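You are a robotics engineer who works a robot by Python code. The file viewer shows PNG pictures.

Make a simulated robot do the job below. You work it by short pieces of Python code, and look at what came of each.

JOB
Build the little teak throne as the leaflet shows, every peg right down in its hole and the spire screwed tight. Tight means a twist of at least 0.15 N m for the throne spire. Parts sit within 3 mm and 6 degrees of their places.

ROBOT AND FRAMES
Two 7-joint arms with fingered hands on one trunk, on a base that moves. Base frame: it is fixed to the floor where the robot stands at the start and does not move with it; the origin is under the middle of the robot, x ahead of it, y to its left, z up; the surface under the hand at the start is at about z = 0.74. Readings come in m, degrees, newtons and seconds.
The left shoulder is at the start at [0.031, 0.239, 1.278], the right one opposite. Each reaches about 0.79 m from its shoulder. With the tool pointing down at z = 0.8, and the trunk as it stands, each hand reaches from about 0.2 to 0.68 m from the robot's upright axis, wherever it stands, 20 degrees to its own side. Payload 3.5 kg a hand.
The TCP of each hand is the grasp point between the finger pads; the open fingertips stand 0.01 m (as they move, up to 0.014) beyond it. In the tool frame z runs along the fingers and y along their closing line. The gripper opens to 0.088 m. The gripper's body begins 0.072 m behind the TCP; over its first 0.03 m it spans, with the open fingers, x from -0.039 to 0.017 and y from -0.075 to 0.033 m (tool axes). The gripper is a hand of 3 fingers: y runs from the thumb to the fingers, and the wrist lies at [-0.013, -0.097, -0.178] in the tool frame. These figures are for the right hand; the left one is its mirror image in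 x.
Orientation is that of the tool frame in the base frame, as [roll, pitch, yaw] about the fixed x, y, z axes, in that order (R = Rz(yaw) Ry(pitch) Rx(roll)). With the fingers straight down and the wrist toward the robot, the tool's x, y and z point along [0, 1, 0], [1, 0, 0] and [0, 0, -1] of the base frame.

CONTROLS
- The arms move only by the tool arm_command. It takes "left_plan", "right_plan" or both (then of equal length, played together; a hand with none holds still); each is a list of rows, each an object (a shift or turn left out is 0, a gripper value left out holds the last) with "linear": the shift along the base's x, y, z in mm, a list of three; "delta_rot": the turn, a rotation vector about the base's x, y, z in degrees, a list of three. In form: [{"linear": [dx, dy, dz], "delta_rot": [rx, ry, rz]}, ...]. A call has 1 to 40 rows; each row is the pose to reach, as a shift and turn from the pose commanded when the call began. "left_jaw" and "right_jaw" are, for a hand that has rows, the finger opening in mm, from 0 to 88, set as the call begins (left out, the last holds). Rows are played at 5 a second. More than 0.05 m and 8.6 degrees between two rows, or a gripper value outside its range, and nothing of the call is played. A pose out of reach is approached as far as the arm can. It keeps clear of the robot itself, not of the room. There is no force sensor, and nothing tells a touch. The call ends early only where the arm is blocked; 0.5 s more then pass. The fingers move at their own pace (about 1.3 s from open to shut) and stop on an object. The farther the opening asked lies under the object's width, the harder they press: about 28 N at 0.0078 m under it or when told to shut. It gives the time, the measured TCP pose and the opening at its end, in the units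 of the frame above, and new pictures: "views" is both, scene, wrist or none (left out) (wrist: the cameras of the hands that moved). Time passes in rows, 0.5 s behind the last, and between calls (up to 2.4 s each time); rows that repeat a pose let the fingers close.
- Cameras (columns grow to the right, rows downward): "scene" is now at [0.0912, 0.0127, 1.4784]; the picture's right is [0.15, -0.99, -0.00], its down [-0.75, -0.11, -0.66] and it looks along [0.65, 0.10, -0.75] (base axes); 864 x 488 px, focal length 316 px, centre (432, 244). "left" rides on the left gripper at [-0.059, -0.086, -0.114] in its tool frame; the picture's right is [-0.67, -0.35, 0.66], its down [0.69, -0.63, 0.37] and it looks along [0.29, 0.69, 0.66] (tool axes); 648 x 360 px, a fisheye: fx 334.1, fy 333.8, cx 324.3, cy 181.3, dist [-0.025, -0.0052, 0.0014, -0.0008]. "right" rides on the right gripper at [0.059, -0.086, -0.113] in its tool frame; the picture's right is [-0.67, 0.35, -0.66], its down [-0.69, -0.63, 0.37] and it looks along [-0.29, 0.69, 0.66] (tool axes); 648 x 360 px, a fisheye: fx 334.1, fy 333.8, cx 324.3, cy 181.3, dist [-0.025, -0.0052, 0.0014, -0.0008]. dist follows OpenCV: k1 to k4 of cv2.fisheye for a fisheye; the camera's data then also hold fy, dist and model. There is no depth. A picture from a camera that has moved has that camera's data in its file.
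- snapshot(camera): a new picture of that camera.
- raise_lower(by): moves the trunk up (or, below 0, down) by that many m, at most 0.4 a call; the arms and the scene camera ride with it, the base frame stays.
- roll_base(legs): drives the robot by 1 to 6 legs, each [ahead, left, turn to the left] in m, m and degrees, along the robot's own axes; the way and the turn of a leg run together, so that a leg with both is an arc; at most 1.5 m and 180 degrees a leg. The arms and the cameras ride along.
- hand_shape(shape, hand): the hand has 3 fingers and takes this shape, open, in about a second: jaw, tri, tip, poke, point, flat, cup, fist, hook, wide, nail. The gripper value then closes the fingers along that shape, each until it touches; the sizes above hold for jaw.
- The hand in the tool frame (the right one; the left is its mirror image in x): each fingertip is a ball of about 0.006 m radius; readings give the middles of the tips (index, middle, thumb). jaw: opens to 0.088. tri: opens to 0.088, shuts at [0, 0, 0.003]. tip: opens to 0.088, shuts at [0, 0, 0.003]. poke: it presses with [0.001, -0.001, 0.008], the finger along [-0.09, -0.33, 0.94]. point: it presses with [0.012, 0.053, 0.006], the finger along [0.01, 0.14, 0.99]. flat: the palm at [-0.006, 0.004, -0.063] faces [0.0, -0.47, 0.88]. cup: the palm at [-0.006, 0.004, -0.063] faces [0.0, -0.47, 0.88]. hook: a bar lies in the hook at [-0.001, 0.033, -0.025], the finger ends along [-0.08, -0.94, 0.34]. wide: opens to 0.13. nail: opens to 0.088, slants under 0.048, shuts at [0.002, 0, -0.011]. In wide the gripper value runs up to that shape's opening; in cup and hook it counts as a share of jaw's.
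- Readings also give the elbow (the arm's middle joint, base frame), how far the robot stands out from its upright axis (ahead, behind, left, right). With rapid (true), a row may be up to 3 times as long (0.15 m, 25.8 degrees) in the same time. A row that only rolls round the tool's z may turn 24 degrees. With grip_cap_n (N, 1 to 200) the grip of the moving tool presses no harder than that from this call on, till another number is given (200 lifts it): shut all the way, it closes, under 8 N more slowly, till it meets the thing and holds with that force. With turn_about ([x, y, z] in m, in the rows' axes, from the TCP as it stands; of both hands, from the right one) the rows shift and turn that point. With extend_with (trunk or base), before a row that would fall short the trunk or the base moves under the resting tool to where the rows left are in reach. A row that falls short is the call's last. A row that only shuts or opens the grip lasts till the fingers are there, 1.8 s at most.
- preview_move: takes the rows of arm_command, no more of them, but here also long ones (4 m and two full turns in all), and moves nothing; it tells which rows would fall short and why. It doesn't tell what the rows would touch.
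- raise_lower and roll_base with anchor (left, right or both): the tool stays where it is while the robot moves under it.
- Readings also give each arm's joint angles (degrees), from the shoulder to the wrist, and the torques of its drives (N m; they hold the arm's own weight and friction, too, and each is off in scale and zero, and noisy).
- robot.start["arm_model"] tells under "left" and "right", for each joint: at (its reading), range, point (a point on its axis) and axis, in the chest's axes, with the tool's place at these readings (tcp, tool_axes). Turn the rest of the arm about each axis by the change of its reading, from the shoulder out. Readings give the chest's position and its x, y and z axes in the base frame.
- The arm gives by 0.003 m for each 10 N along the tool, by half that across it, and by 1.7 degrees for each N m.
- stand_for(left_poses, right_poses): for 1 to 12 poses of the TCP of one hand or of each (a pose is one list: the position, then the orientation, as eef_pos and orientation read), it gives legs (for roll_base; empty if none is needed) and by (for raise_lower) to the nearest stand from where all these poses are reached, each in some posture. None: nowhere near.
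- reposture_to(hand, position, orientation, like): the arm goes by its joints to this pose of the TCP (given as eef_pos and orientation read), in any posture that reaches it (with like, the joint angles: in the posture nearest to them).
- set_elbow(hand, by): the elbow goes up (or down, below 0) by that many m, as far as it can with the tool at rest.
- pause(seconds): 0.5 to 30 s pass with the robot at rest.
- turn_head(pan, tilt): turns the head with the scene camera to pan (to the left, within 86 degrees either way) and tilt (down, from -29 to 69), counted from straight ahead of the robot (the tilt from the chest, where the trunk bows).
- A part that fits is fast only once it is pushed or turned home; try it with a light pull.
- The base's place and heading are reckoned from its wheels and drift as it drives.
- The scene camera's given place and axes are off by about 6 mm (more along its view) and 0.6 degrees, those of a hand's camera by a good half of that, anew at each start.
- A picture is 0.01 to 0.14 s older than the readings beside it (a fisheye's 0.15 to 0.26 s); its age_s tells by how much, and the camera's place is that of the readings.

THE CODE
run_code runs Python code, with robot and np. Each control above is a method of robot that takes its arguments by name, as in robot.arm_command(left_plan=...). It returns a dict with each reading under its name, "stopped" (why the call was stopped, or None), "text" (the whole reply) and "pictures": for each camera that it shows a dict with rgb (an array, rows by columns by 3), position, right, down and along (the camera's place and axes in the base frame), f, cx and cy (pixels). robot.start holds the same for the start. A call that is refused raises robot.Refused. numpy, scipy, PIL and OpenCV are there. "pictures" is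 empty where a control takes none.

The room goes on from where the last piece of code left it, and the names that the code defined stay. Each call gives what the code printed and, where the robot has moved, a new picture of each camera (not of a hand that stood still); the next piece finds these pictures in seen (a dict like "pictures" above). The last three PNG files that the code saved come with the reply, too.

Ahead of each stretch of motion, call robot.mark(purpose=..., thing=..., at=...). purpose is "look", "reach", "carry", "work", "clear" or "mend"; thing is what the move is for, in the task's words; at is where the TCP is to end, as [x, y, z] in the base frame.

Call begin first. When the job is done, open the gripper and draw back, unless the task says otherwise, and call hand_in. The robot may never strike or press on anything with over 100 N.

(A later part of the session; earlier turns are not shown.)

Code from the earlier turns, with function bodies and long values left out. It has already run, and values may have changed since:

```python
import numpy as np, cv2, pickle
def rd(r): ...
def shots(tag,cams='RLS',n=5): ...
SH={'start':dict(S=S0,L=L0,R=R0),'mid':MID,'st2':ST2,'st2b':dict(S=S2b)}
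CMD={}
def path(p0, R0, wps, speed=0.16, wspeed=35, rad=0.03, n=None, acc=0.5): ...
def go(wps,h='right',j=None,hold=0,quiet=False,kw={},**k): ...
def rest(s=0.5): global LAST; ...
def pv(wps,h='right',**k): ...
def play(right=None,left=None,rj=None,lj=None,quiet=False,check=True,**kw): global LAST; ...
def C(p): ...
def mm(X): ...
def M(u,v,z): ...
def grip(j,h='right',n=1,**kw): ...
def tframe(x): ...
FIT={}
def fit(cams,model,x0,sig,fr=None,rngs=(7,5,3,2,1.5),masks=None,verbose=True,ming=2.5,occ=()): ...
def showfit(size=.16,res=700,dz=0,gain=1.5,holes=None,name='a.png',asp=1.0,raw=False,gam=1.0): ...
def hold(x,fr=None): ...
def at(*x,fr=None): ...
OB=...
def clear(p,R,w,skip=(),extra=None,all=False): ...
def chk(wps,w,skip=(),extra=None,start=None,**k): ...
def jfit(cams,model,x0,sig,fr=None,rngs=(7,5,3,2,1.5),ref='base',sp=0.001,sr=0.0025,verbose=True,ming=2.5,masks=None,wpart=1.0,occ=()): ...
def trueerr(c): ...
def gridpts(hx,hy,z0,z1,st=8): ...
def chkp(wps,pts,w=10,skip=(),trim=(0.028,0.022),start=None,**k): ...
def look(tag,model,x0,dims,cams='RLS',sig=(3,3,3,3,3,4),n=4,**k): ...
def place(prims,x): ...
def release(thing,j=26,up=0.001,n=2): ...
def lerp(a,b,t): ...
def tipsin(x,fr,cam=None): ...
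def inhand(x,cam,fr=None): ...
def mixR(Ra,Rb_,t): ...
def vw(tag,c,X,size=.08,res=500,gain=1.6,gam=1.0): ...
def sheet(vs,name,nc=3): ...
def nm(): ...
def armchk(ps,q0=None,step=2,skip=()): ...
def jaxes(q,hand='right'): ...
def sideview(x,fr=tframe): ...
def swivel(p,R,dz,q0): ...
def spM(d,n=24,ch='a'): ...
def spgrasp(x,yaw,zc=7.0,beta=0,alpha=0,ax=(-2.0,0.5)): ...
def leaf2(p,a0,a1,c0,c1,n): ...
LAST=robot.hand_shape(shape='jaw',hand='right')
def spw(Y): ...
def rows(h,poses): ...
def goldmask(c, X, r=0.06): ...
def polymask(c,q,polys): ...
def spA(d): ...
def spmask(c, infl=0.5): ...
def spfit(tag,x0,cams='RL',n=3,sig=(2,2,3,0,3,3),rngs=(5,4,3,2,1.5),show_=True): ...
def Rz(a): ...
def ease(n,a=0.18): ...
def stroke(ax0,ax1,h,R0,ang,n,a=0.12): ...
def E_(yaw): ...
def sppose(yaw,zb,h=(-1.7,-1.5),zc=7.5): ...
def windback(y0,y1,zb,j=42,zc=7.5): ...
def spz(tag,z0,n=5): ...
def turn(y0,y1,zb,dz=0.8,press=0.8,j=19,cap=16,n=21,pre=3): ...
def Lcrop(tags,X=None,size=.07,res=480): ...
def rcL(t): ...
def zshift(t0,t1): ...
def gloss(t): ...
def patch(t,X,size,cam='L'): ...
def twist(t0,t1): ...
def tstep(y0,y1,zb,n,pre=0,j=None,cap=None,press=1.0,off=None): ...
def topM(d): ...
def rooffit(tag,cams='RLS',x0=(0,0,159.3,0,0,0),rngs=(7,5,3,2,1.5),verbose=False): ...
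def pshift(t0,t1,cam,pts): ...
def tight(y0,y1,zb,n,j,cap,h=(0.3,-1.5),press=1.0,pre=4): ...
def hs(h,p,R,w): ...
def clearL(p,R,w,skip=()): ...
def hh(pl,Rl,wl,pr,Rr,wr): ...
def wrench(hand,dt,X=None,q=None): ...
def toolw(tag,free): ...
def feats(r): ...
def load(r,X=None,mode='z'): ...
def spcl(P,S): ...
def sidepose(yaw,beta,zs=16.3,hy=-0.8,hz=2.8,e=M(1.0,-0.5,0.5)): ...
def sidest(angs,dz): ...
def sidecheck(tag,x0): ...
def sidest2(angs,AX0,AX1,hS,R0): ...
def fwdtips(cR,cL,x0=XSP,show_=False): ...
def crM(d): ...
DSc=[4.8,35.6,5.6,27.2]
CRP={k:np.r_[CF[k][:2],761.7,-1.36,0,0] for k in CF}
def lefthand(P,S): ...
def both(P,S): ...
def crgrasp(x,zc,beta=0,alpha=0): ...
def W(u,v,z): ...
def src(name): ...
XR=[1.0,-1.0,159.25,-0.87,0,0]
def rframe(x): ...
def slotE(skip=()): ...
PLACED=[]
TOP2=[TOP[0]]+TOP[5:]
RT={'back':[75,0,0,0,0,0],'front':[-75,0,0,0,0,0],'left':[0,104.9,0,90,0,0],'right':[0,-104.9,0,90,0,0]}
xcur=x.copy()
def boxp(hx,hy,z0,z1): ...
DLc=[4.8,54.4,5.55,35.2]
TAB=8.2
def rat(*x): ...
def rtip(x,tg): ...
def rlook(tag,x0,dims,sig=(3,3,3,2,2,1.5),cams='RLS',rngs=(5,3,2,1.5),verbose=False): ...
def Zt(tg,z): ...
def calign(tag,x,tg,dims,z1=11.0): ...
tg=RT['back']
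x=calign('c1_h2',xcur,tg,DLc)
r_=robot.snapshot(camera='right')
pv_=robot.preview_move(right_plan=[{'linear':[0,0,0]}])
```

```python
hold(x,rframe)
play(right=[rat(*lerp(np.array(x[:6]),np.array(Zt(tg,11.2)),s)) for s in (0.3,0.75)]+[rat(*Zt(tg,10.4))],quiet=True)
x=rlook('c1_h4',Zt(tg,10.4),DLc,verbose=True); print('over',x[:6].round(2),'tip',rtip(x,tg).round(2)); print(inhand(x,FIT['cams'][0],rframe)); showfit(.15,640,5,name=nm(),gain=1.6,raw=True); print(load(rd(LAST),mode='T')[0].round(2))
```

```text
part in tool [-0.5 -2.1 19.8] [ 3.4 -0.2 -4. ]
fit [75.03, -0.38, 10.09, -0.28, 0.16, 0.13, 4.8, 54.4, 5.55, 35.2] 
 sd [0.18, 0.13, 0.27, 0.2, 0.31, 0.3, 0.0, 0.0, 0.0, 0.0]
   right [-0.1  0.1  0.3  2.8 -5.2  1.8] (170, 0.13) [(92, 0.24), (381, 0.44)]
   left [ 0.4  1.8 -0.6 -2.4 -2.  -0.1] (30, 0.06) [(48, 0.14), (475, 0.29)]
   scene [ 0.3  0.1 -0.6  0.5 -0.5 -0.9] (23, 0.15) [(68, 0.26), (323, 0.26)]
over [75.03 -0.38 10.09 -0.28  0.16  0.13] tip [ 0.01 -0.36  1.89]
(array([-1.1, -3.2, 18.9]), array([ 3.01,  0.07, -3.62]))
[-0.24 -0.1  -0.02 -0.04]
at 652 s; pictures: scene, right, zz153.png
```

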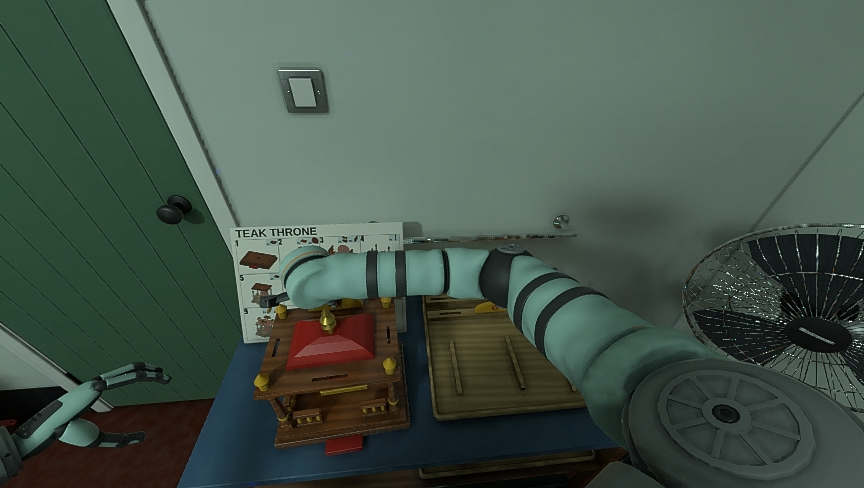

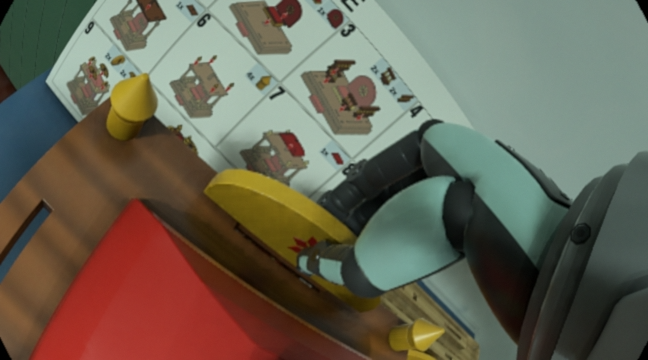

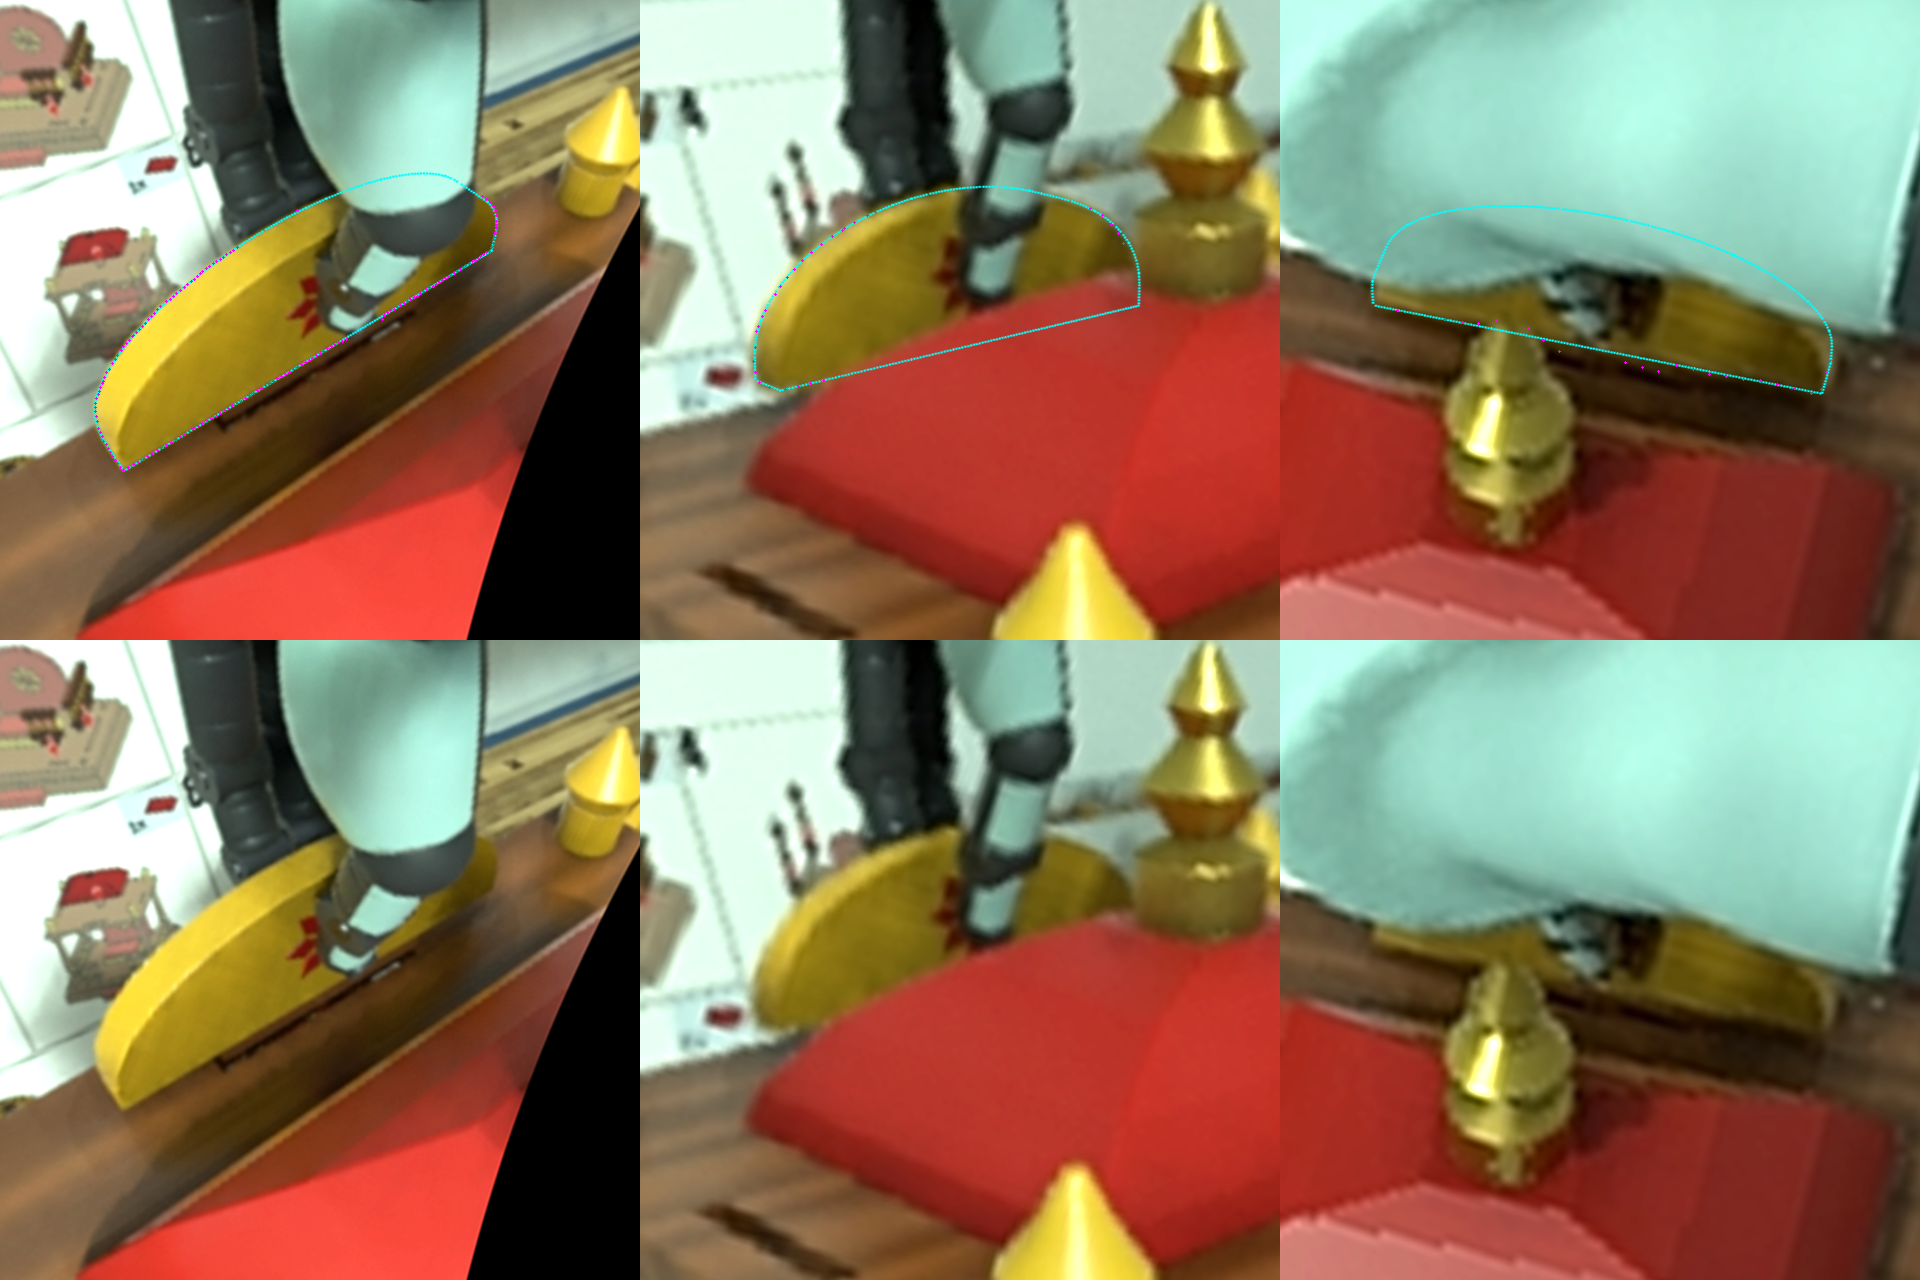

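```python
def center(tag,x,tg,dims,thing,press=1.5):
    hold(x,rframe); z0=x[2]
    play(right=[rat(*Zt(tg,z0-0.6)),rat(*Zt(tg,min(z0-1.5,TAB+0.2))),rat(*Zt(tg,TAB-1.8)),rat(*Zt(tg,TAB-3.8))],quiet=True)
    x=rlook(tag+'_i',Zt(tg,TAB-3),dims); e_=rtip(x,tg); F=load(rd(LAST),mode='T')[0]; print('enter',x[:6].round(2),'tip',e_.round(2),'F',F.round(2))
    if e_[2]>-2.0: return False,x
    robot.mark(purpose="work",thing=thing,at=rat(*tg)[0].tolist())
    c,Rc=CMD['right']; go([(c-[0,0,(min(x[2],TAB-3)+press)/1000],Rc)],speed=0.02,n=4)
    x=rlook(tag+'_d',Zt(tg,0.3),dims); print('down',x[:6].round(2),'F',load(rd(LAST),mode='T')[0].round(2))
    return abs(x[2])<1.0,x
ok,x=center('c1',x,tg,DLc,'long crest'); print(ok); showfit(.15,640,10,name=nm(),gain=1.6,raw=True)
```

```text
part in tool [-0.8 -2.  20.1] [ 3.5 -0.  -3.7]
enter [74.69  0.21  4.35 -0.4   0.34  0.41] tip [-0.37  0.26 -3.85] F [-0.24  0.23 -0.89  0.01]
right at [556.5  65.4 959.3] err uvz [1.  0.4 2.7] rot [-0.3 -0.2 -0.3] w 0.0034 q [62, 32, -63, 89, 62, -110, 126] elb [ 0.415 -0.23   1.147]
down [74.7  -0.    1.17 -0.11  0.75  0.27] F [-0.49 -0.81  5.2   0.07]
False
at 655 s; pictures: scene, right, zz154.png
```

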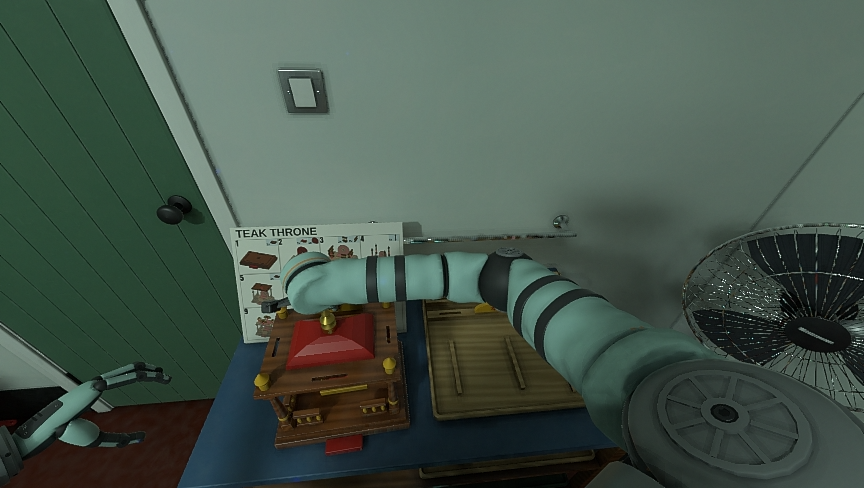

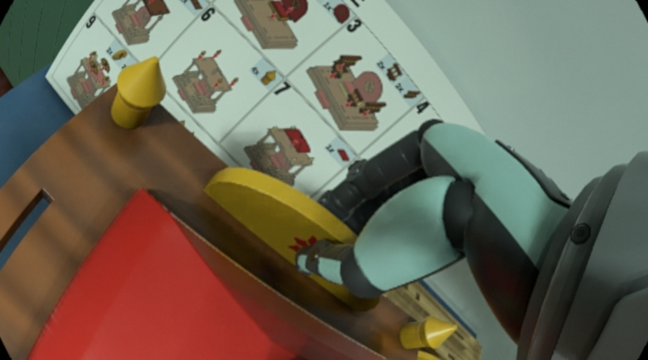

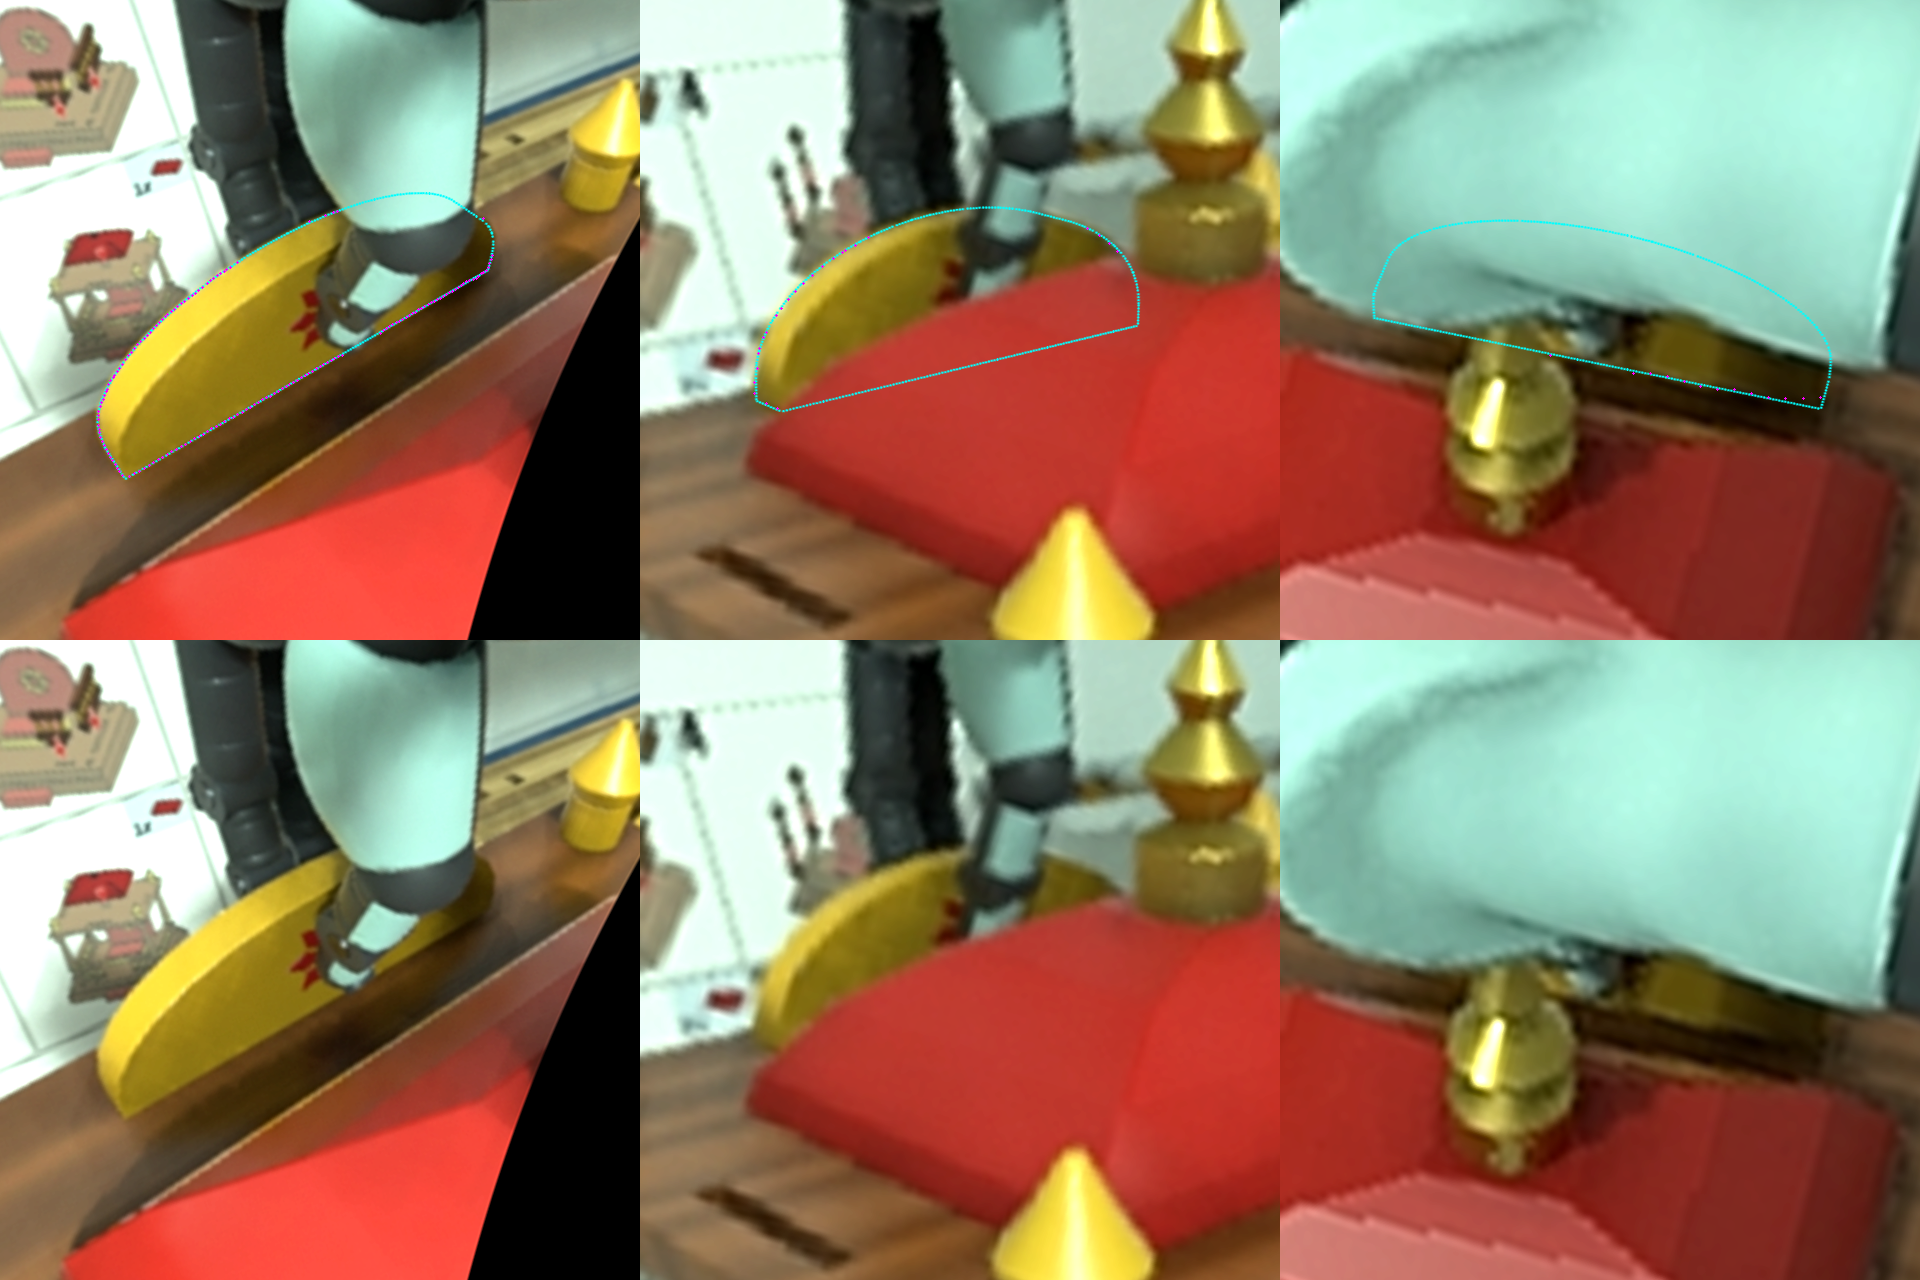

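```python
c,Rc=CMD['right']; play(right=[(c-[0,0,0.001],Rc),(c-[0,0,0.0022],Rc)])
x=rlook('c1_d2',Zt(tg,0.5),DLc,verbose=True); print('F',load(rd(LAST),mode='T')[0].round(2))
X=rframe([75,45,10,0,0,0])[0]
sheet([vw(t,'L',X,.06,640) for t in ('c1_i','c1_d','c1_d2')]+[vw(t,'R',X,.06,640) for t in ('c1_i','c1_d','c1_d2')],nm(),3)
```

```text
right at [556.8  65.3 959.1] err uvz [1.3 0.3 4.7] rot [-0.3 -0.2 -0.3] w 0.0034 q [62, 32, -63, 89, 62, -110, 126] elb [ 0.415 -0.23   1.147]
fit [74.8, -0.02, 0.99, -0.11, 0.76, 0.42, 4.8, 54.4, 5.55, 35.2] 
 sd [0.26, 0.14, 0.39, 0.3, 0.45, 0.36, 0.0, 0.0, 0.0, 0.0]
   right [ 0.   0.4 -0.1  2.9 -6.7 -0.7] (163, 0.11) [(60, 0.2), (416, 0.41)]
   left [ 1.3  1.6 -1.5 -2.2 -2.2 -2.9] (24, 0.07) [(48, 0.13), (471, 0.29)]
   scene [ 0.5  0.1 -0.5 -0.5 -0.7 -1.2] (13, 0.17) [(53, 0.21), (305, 0.28)]
F [-1.33 -1.71  9.48  0.  ]
at 656 s; pictures: scene, zz155.png
```

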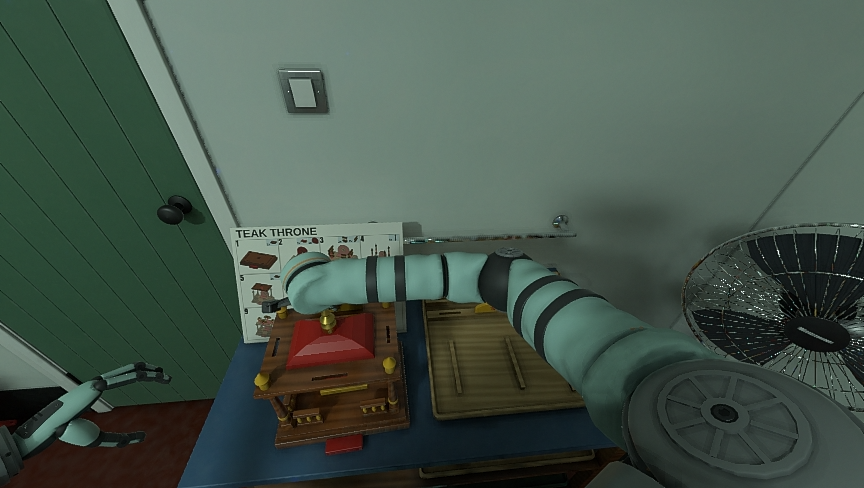

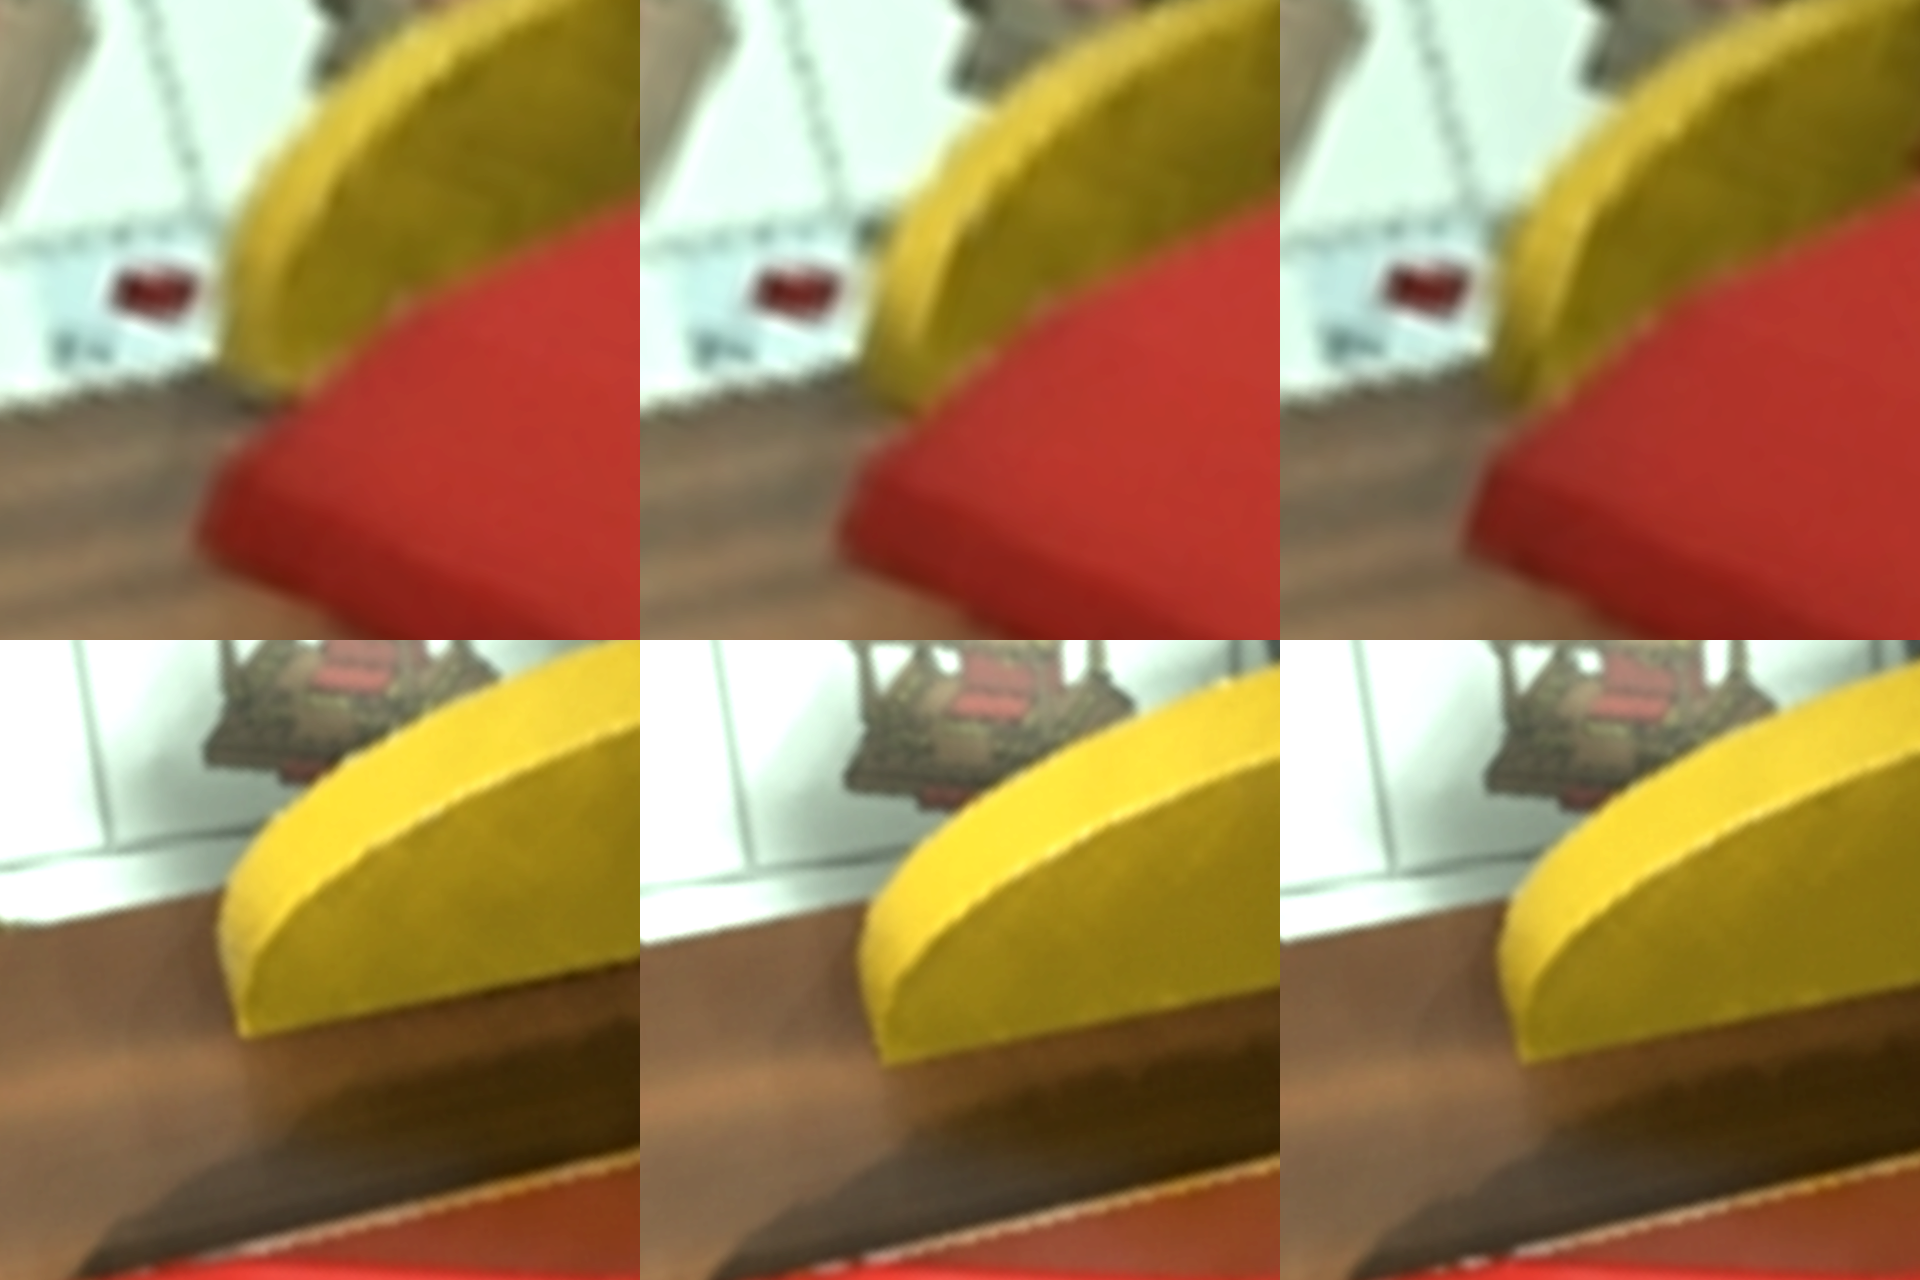

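```python
PLACED.append('back')
def addcrest(nme,dims):
    t=RT[nme]; TOP2.extend(place(crM(dims),t)); p,R=rframe([t[0],t[1],dims[3]/2,t[3],0,0]); OB['C'+nme]=(mm(p).tolist(),[dims[0],dims[1],dims[3]/2],2.75+XR[3]+t[3])
c0,R0=CMD['right']
pg,Rg=crgrasp(CRP[3],14); pA=pg+[0,0,0.04]
wps=[(c0+[0,0,0.045],R0),(M(570,-20,1035),R0),(M(610,-200,990),mixR(R0,Rg,0.5)),(pA+[0,0,0.03],Rg),(pA,Rg)]
chk(wps,18,extra=both,skip=('roof',),rad=0.03); chk(wps,36,extra=both,skip=('roof',),rad=0.03,start=(c0+[0,0,0.03],R0)); pv(wps+[(pg,Rg)],speed=0.2,rad=0.03); armchk(path(c0,R0,wps,speed=0.2,rad=0.03))
print([clear(pg,Rg,w,skip=('crest3',),all=True) for w in (18,26)])
```

```text
min clear 4.7 dome at [555.5  65.  955.6]
min clear 18.3 dome at [555.5  65.  985.5]
20 every row is in reach
arm (94, 'stud', [555.5, 65.0, 963.8]) end q [27, 73, -59, 60, 75, -22, 40] elbow [ 327.9 -472.9 1165.8] wrist [ 559.3 -454.   996.5]
[[('rack1', np.float64(8.2)), ('tray', np.float64(22.7)), ('rack2', np.float64(24.5)), ('table', np.float64(29.2))], [('rack1', np.float64(9.8)), ('rack2', np.float64(21.8)), ('tray', np.float64(22.7)), ('table', np.float64(29.2))]]
at 656 s; pictures: scene
```

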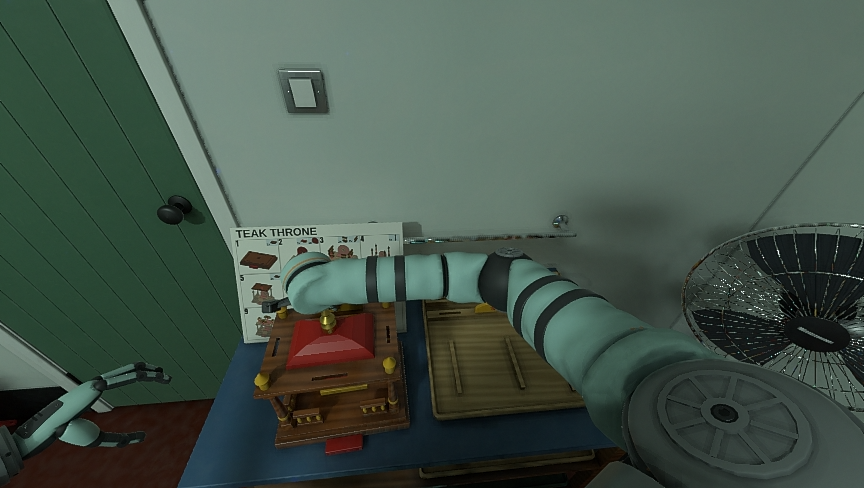

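```python
release('long crest',j=18,up=0.0035,n=3)
robot.mark(purpose="reach",thing="short crest",at=pg.tolist())
go(wps,speed=0.2,rad=0.03,acc=0.35); rest()
o=shots('c3_pre','RLS',4); cR=C(o['R']); e=trueerr(cR)
xc=fit([cR],crM,np.r_[CRP[3],DSc],[3,3,1,1,0.01,1,0,0,0,0],fr=tframe,rngs=(7,5,3,2,1.5),ming=2); showfit(.13,700,15,name=nm(),gain=1.6)
xr=rooffit('c3_pre','LS')
xb=jfit([C(o[c]) for c in 'LS'],crM,np.r_[RT['back'],DLc],[2,2,2,2,2,2,0,0,0,0],fr=rframe,ref='top',sp=0.0015,sr=0.003,rngs=(5,3,2,1.5)); showfit(.15,640,10,name=nm(),gain=1.6,raw=True)
```

```text
right at [ 656.9 -444.3  821.2] err uvz [ 0.5 -0.7  2.5] rot [-0.1  0.2  0.2] w 0.0195 q [26, 74, -57, 61, 74, -23, 41] elb [ 0.325 -0.476  1.167]
true tcp - cmd [ 0.5 -1.7  0.5] [-0.12  0.36  0.03]
fit [656.35, -445.96, 761.38, -1.45, 0.0, 0.51, 4.8, 35.6, 5.6, 27.2] 
 sd [0.23, 0.17, 0.47, 0.14, 0.01, 0.34, 0.0, 0.0, 0.0, 0.0] [(121, 0.08)]
c3_pre roof [  1.23  -1.2  158.96  -0.83  -0.14  -0.  ] sd [0.35 0.34 0.36 0.09 0.11 0.11]
fit [75.12, -0.01, 0.94, 0.04, 0.32, -0.08, 4.8, 54.4, 5.55, 35.2] 
 sd [0.51, 0.42, 0.32, 0.58, 0.53, 1.1, 0.0, 0.0, 0.0, 0.0]
   left [ 0.6  0.9 -1.8 -2.1 -1.  -2.6] (44, 0.09) [(48, 0.12), (471, 0.27)]
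   scene [ 0.4  0.  -1.  -0.1 -0.2 -0.1] (59, 0.15) [(53, 0.23), (376, 0.2)]
at 662 s; pictures: scene, right, zz156.png, zz157.png
```

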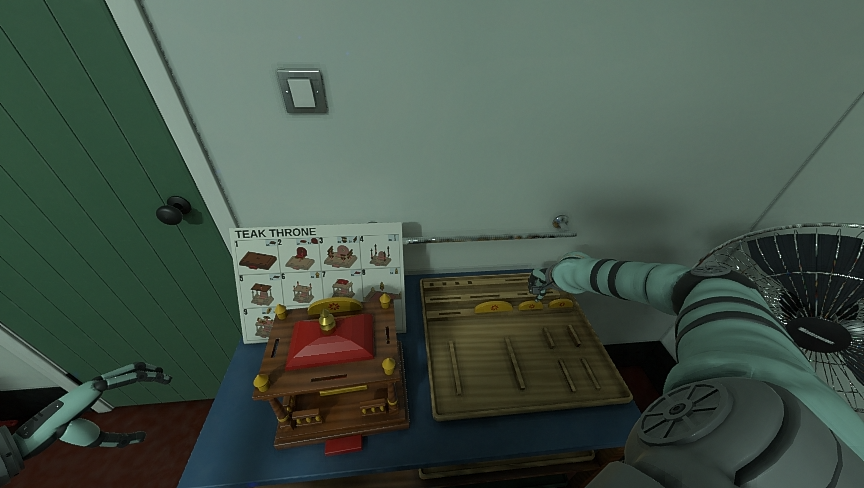

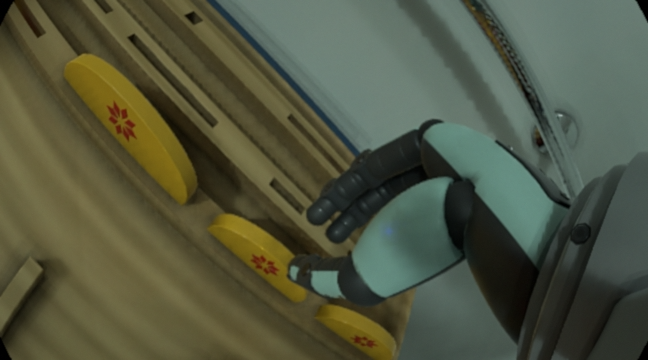

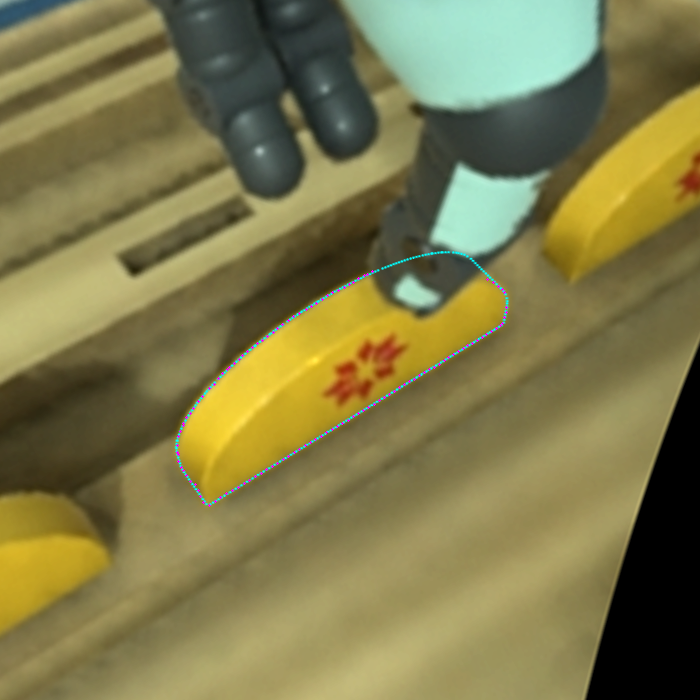

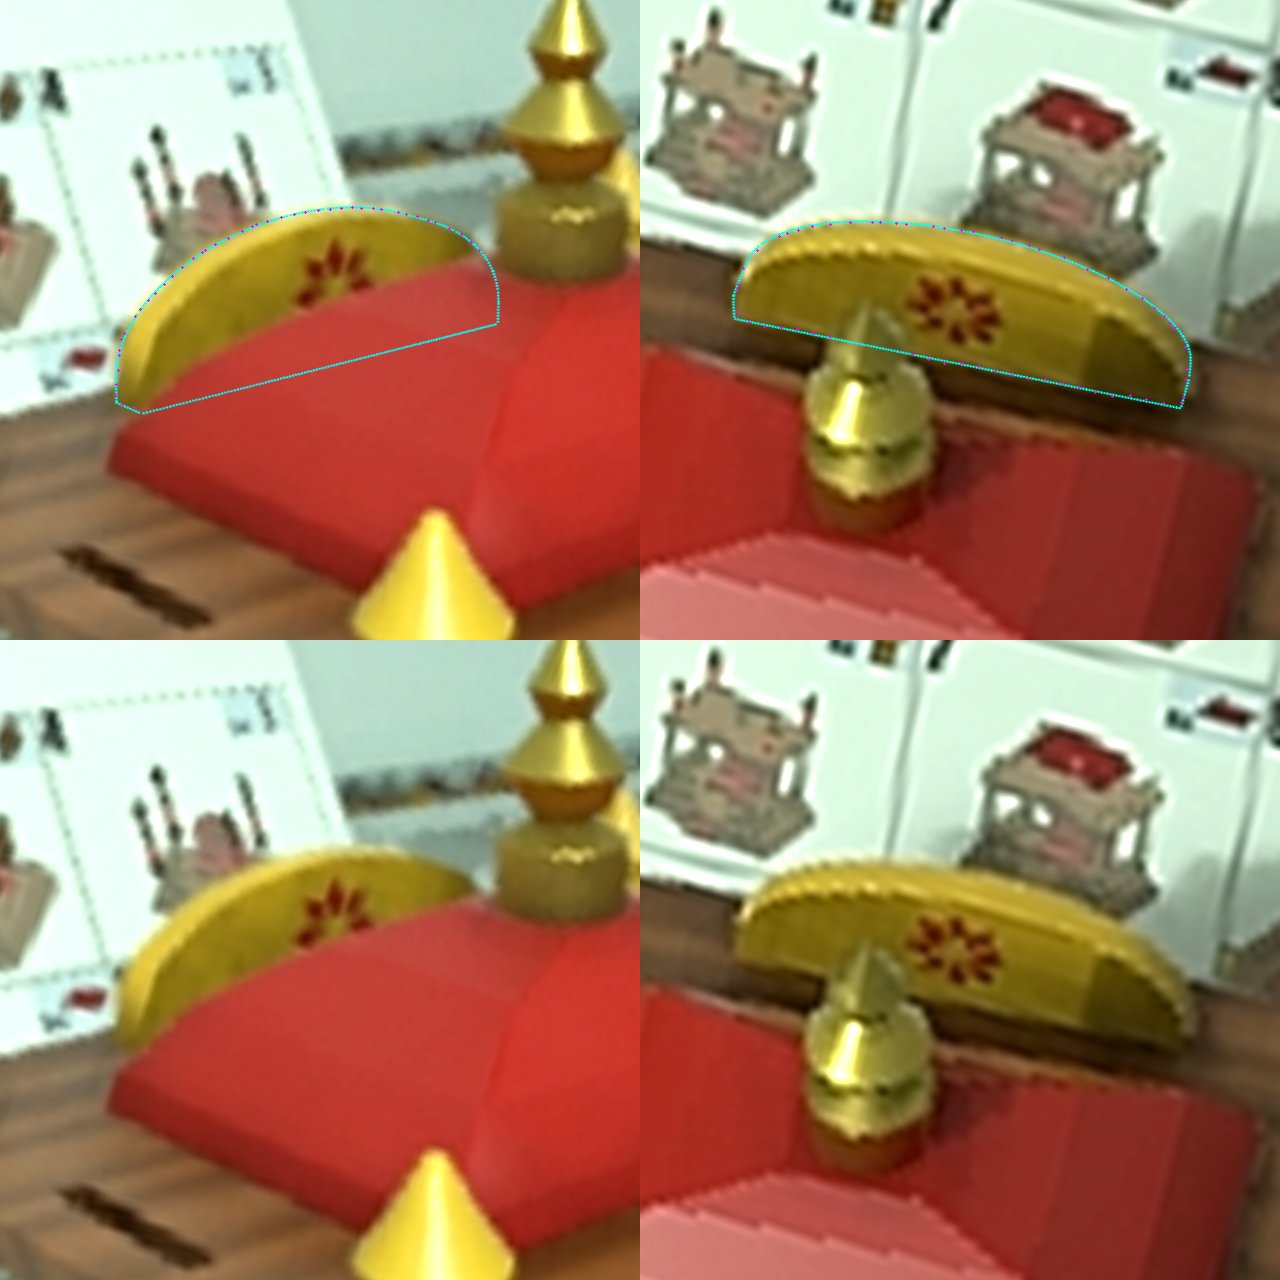

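```python
addcrest('back',DLc); 
TOP2[-1]=(TOP2[-1][0]+[0,0,0.0009],'g')
pg,Rg=crgrasp(xc,14.5); pg=pg-e
robot.mark(purpose="reach",thing="short crest",at=pg.tolist())
go([(pg,Rg)],j=26,speed=0.09); grip(0,grip_cap_n=200)
o=shots('c3g','R',3); cR=C(o['R']); trueerr(cR)
x1=fit([cR],crM,np.r_[xc[:6],DSc],[2,2,1,2,2,2,0,0,0,0],fr=tframe,rngs=(5,3,2,1.5),ming=2); showfit(.12,700,15,name=nm(),gain=1.6)
print(inhand(x1,cR,tframe)); tipsin(x1,tframe,cR)
hold(x1,tframe); OB.pop('crest3',None)
tg=RT['left']; c0,R0=CMD['right']; ph,Rh=rat(*Zt(tg,22))
ptsS=np.vstack([gridpts(4.8,35.6,0,10),gridpts(4.8,24,10,27),gridpts(3.2,20,-9,0)])
wps=[(c0+[0,0,0.035],R0),(M(630,-410,900),R0),(M(560,-200,1060),mixR(R0,Rh,0.4)),(M(520,40,1085),mixR(R0,Rh,0.85)),(ph+M(8,-5,75),Rh),(ph+[0,0,0.02],Rh),(ph,Rh)]
chk(wps,8,extra=both,skip=('roof','rack1'),rad=0.04); chkp(wps,ptsS,8,rad=0.04,skip=('rack1',)); pv(wps+[rat(*tg)],speed=0.2,rad=0.04); armchk(path(c0,R0,wps,speed=0.2,rad=0.04)); print(mm(ph))
```

```text
right at [ 657.1 -444.2  779.6] err uvz [ 1.2 -0.7  1.2] rot [-0.2  0.1  0.2] w 0.0275 q [27, 66, -58, 51, 79, -18, 30] elb [ 0.332 -0.452  1.138]
right at [ 657.4 -444.   779.8] err uvz [ 1.5 -0.6  1.4] rot [-0.2  0.2  0.2] w 0.0073 q [27, 66, -58, 51, 79, -18, 30] elb [ 0.332 -0.452  1.138]
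true tcp - cmd [ 0.3 -0.2  0.8] [-0.08  0.26  0.21]
fit [654.68, -444.64, 761.7, -1.61, -0.53, -2.61, 4.8, 35.6, 5.6, 27.2] 
 sd [0.4, 0.27, 0.67, 0.49, 0.97, 0.48, 0.0, 0.0, 0.0, 0.0] [(99, 0.12)]
(array([-1. , -1.4, 17.4]), array([-2.87, -0.45,  0.38]))
tips in part frame [[9.1, 5.7, 14.3], [9.2, -8.3, 14.4], [-10.4, 1.1, 15.3]]
part in tool [-1.2 -1.2 16.7] [-2.6 -0.5  0.2]
min clear 24.0 tray at [ 655.9 -443.4  780. ]
hand (np.float64(23.3), 'tray', array([ 655.9, -443.4,  779.3])) part (np.float64(16.5), 'crest2', array([ 651.8, -438.1,  819.4]))
25 every row is in reach
arm (115, 'stud', [475.2, 168.5, 976.5]) end q [66, 27, -58, 74, 95, -70, 4] elbow [ 411.5 -195.2 1156.8] wrist [ 492.7   80.4 1158.3]
[475.2 168.5 976.5]
at 665 s; pictures: scene, right, zz158.png
```

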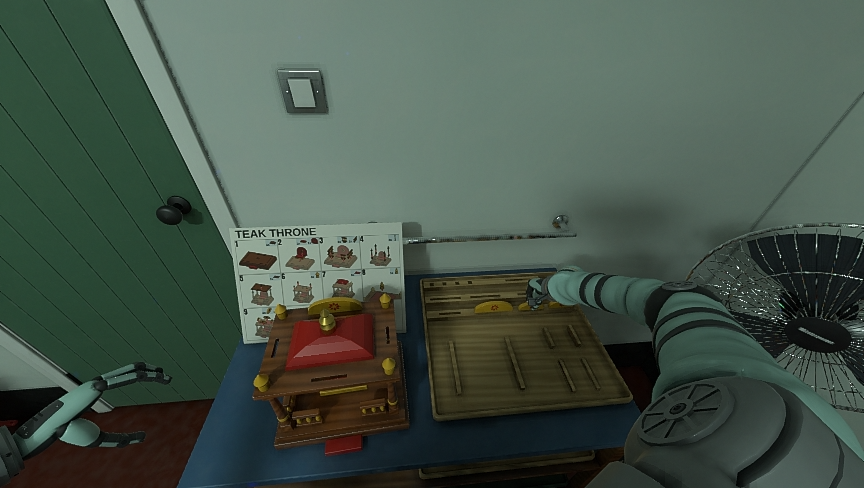

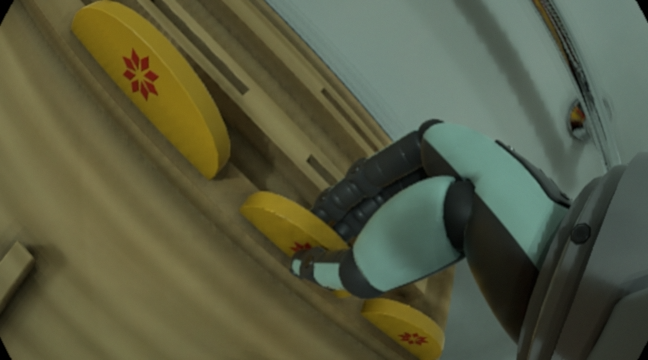

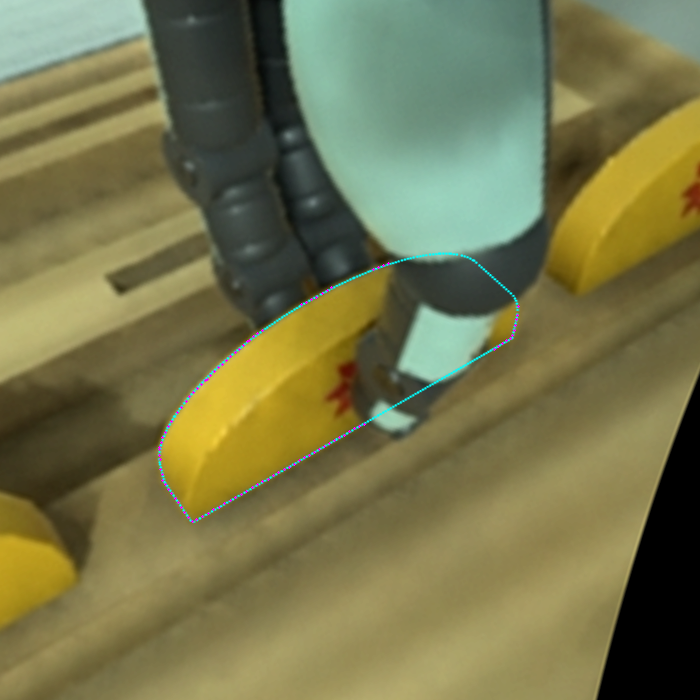

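```python
rest(); print(LAST['right_gripper_width'],LAST['right_fingertips'])
o=shots('c3g2','R',3); cR=C(o['R']); trueerr(cR)
x1=fit([cR],crM,np.r_[xc[:6],DSc],[2,2,1,2,2,2,0,0,0,0],fr=tframe,rngs=(5,3,2,1.5),ming=2); showfit(.10,700,15,name=nm(),gain=1.6,raw=True)
print(inhand(x1,cR,tframe)); tipsin(x1,tframe,cR); print(load(rd(LAST),mode='T')[0].round(2))
```

```text
0.0044 [[0.0041, 0.0066, 0.0034], [-0.0073, 0.0071, 0.0031], [0.0002, -0.0097, 0.0026]]
true tcp - cmd [ 0.4 -0.3  0.7] [-0.09  0.26  0.21]
fit [655.41, -444.0, 761.53, -1.63, -0.08, -0.93, 4.8, 35.6, 5.6, 27.2] 
 sd [0.41, 0.26, 0.68, 0.52, 0.92, 0.51, 0.0, 0.0, 0.0, 0.0] [(103, 0.12)]
(array([-0.3, -0.8, 17.5]), array([-1.19,  0.02,  0.38]))
tips in part frame [[7.7, 4.4, 14.0], [8.3, -7.0, 14.3], [-8.6, 0.4, 15.1]]
[ 1.7   0.13 -1.02 -0.05]
at 665 s; pictures: scene, zz159.png
```

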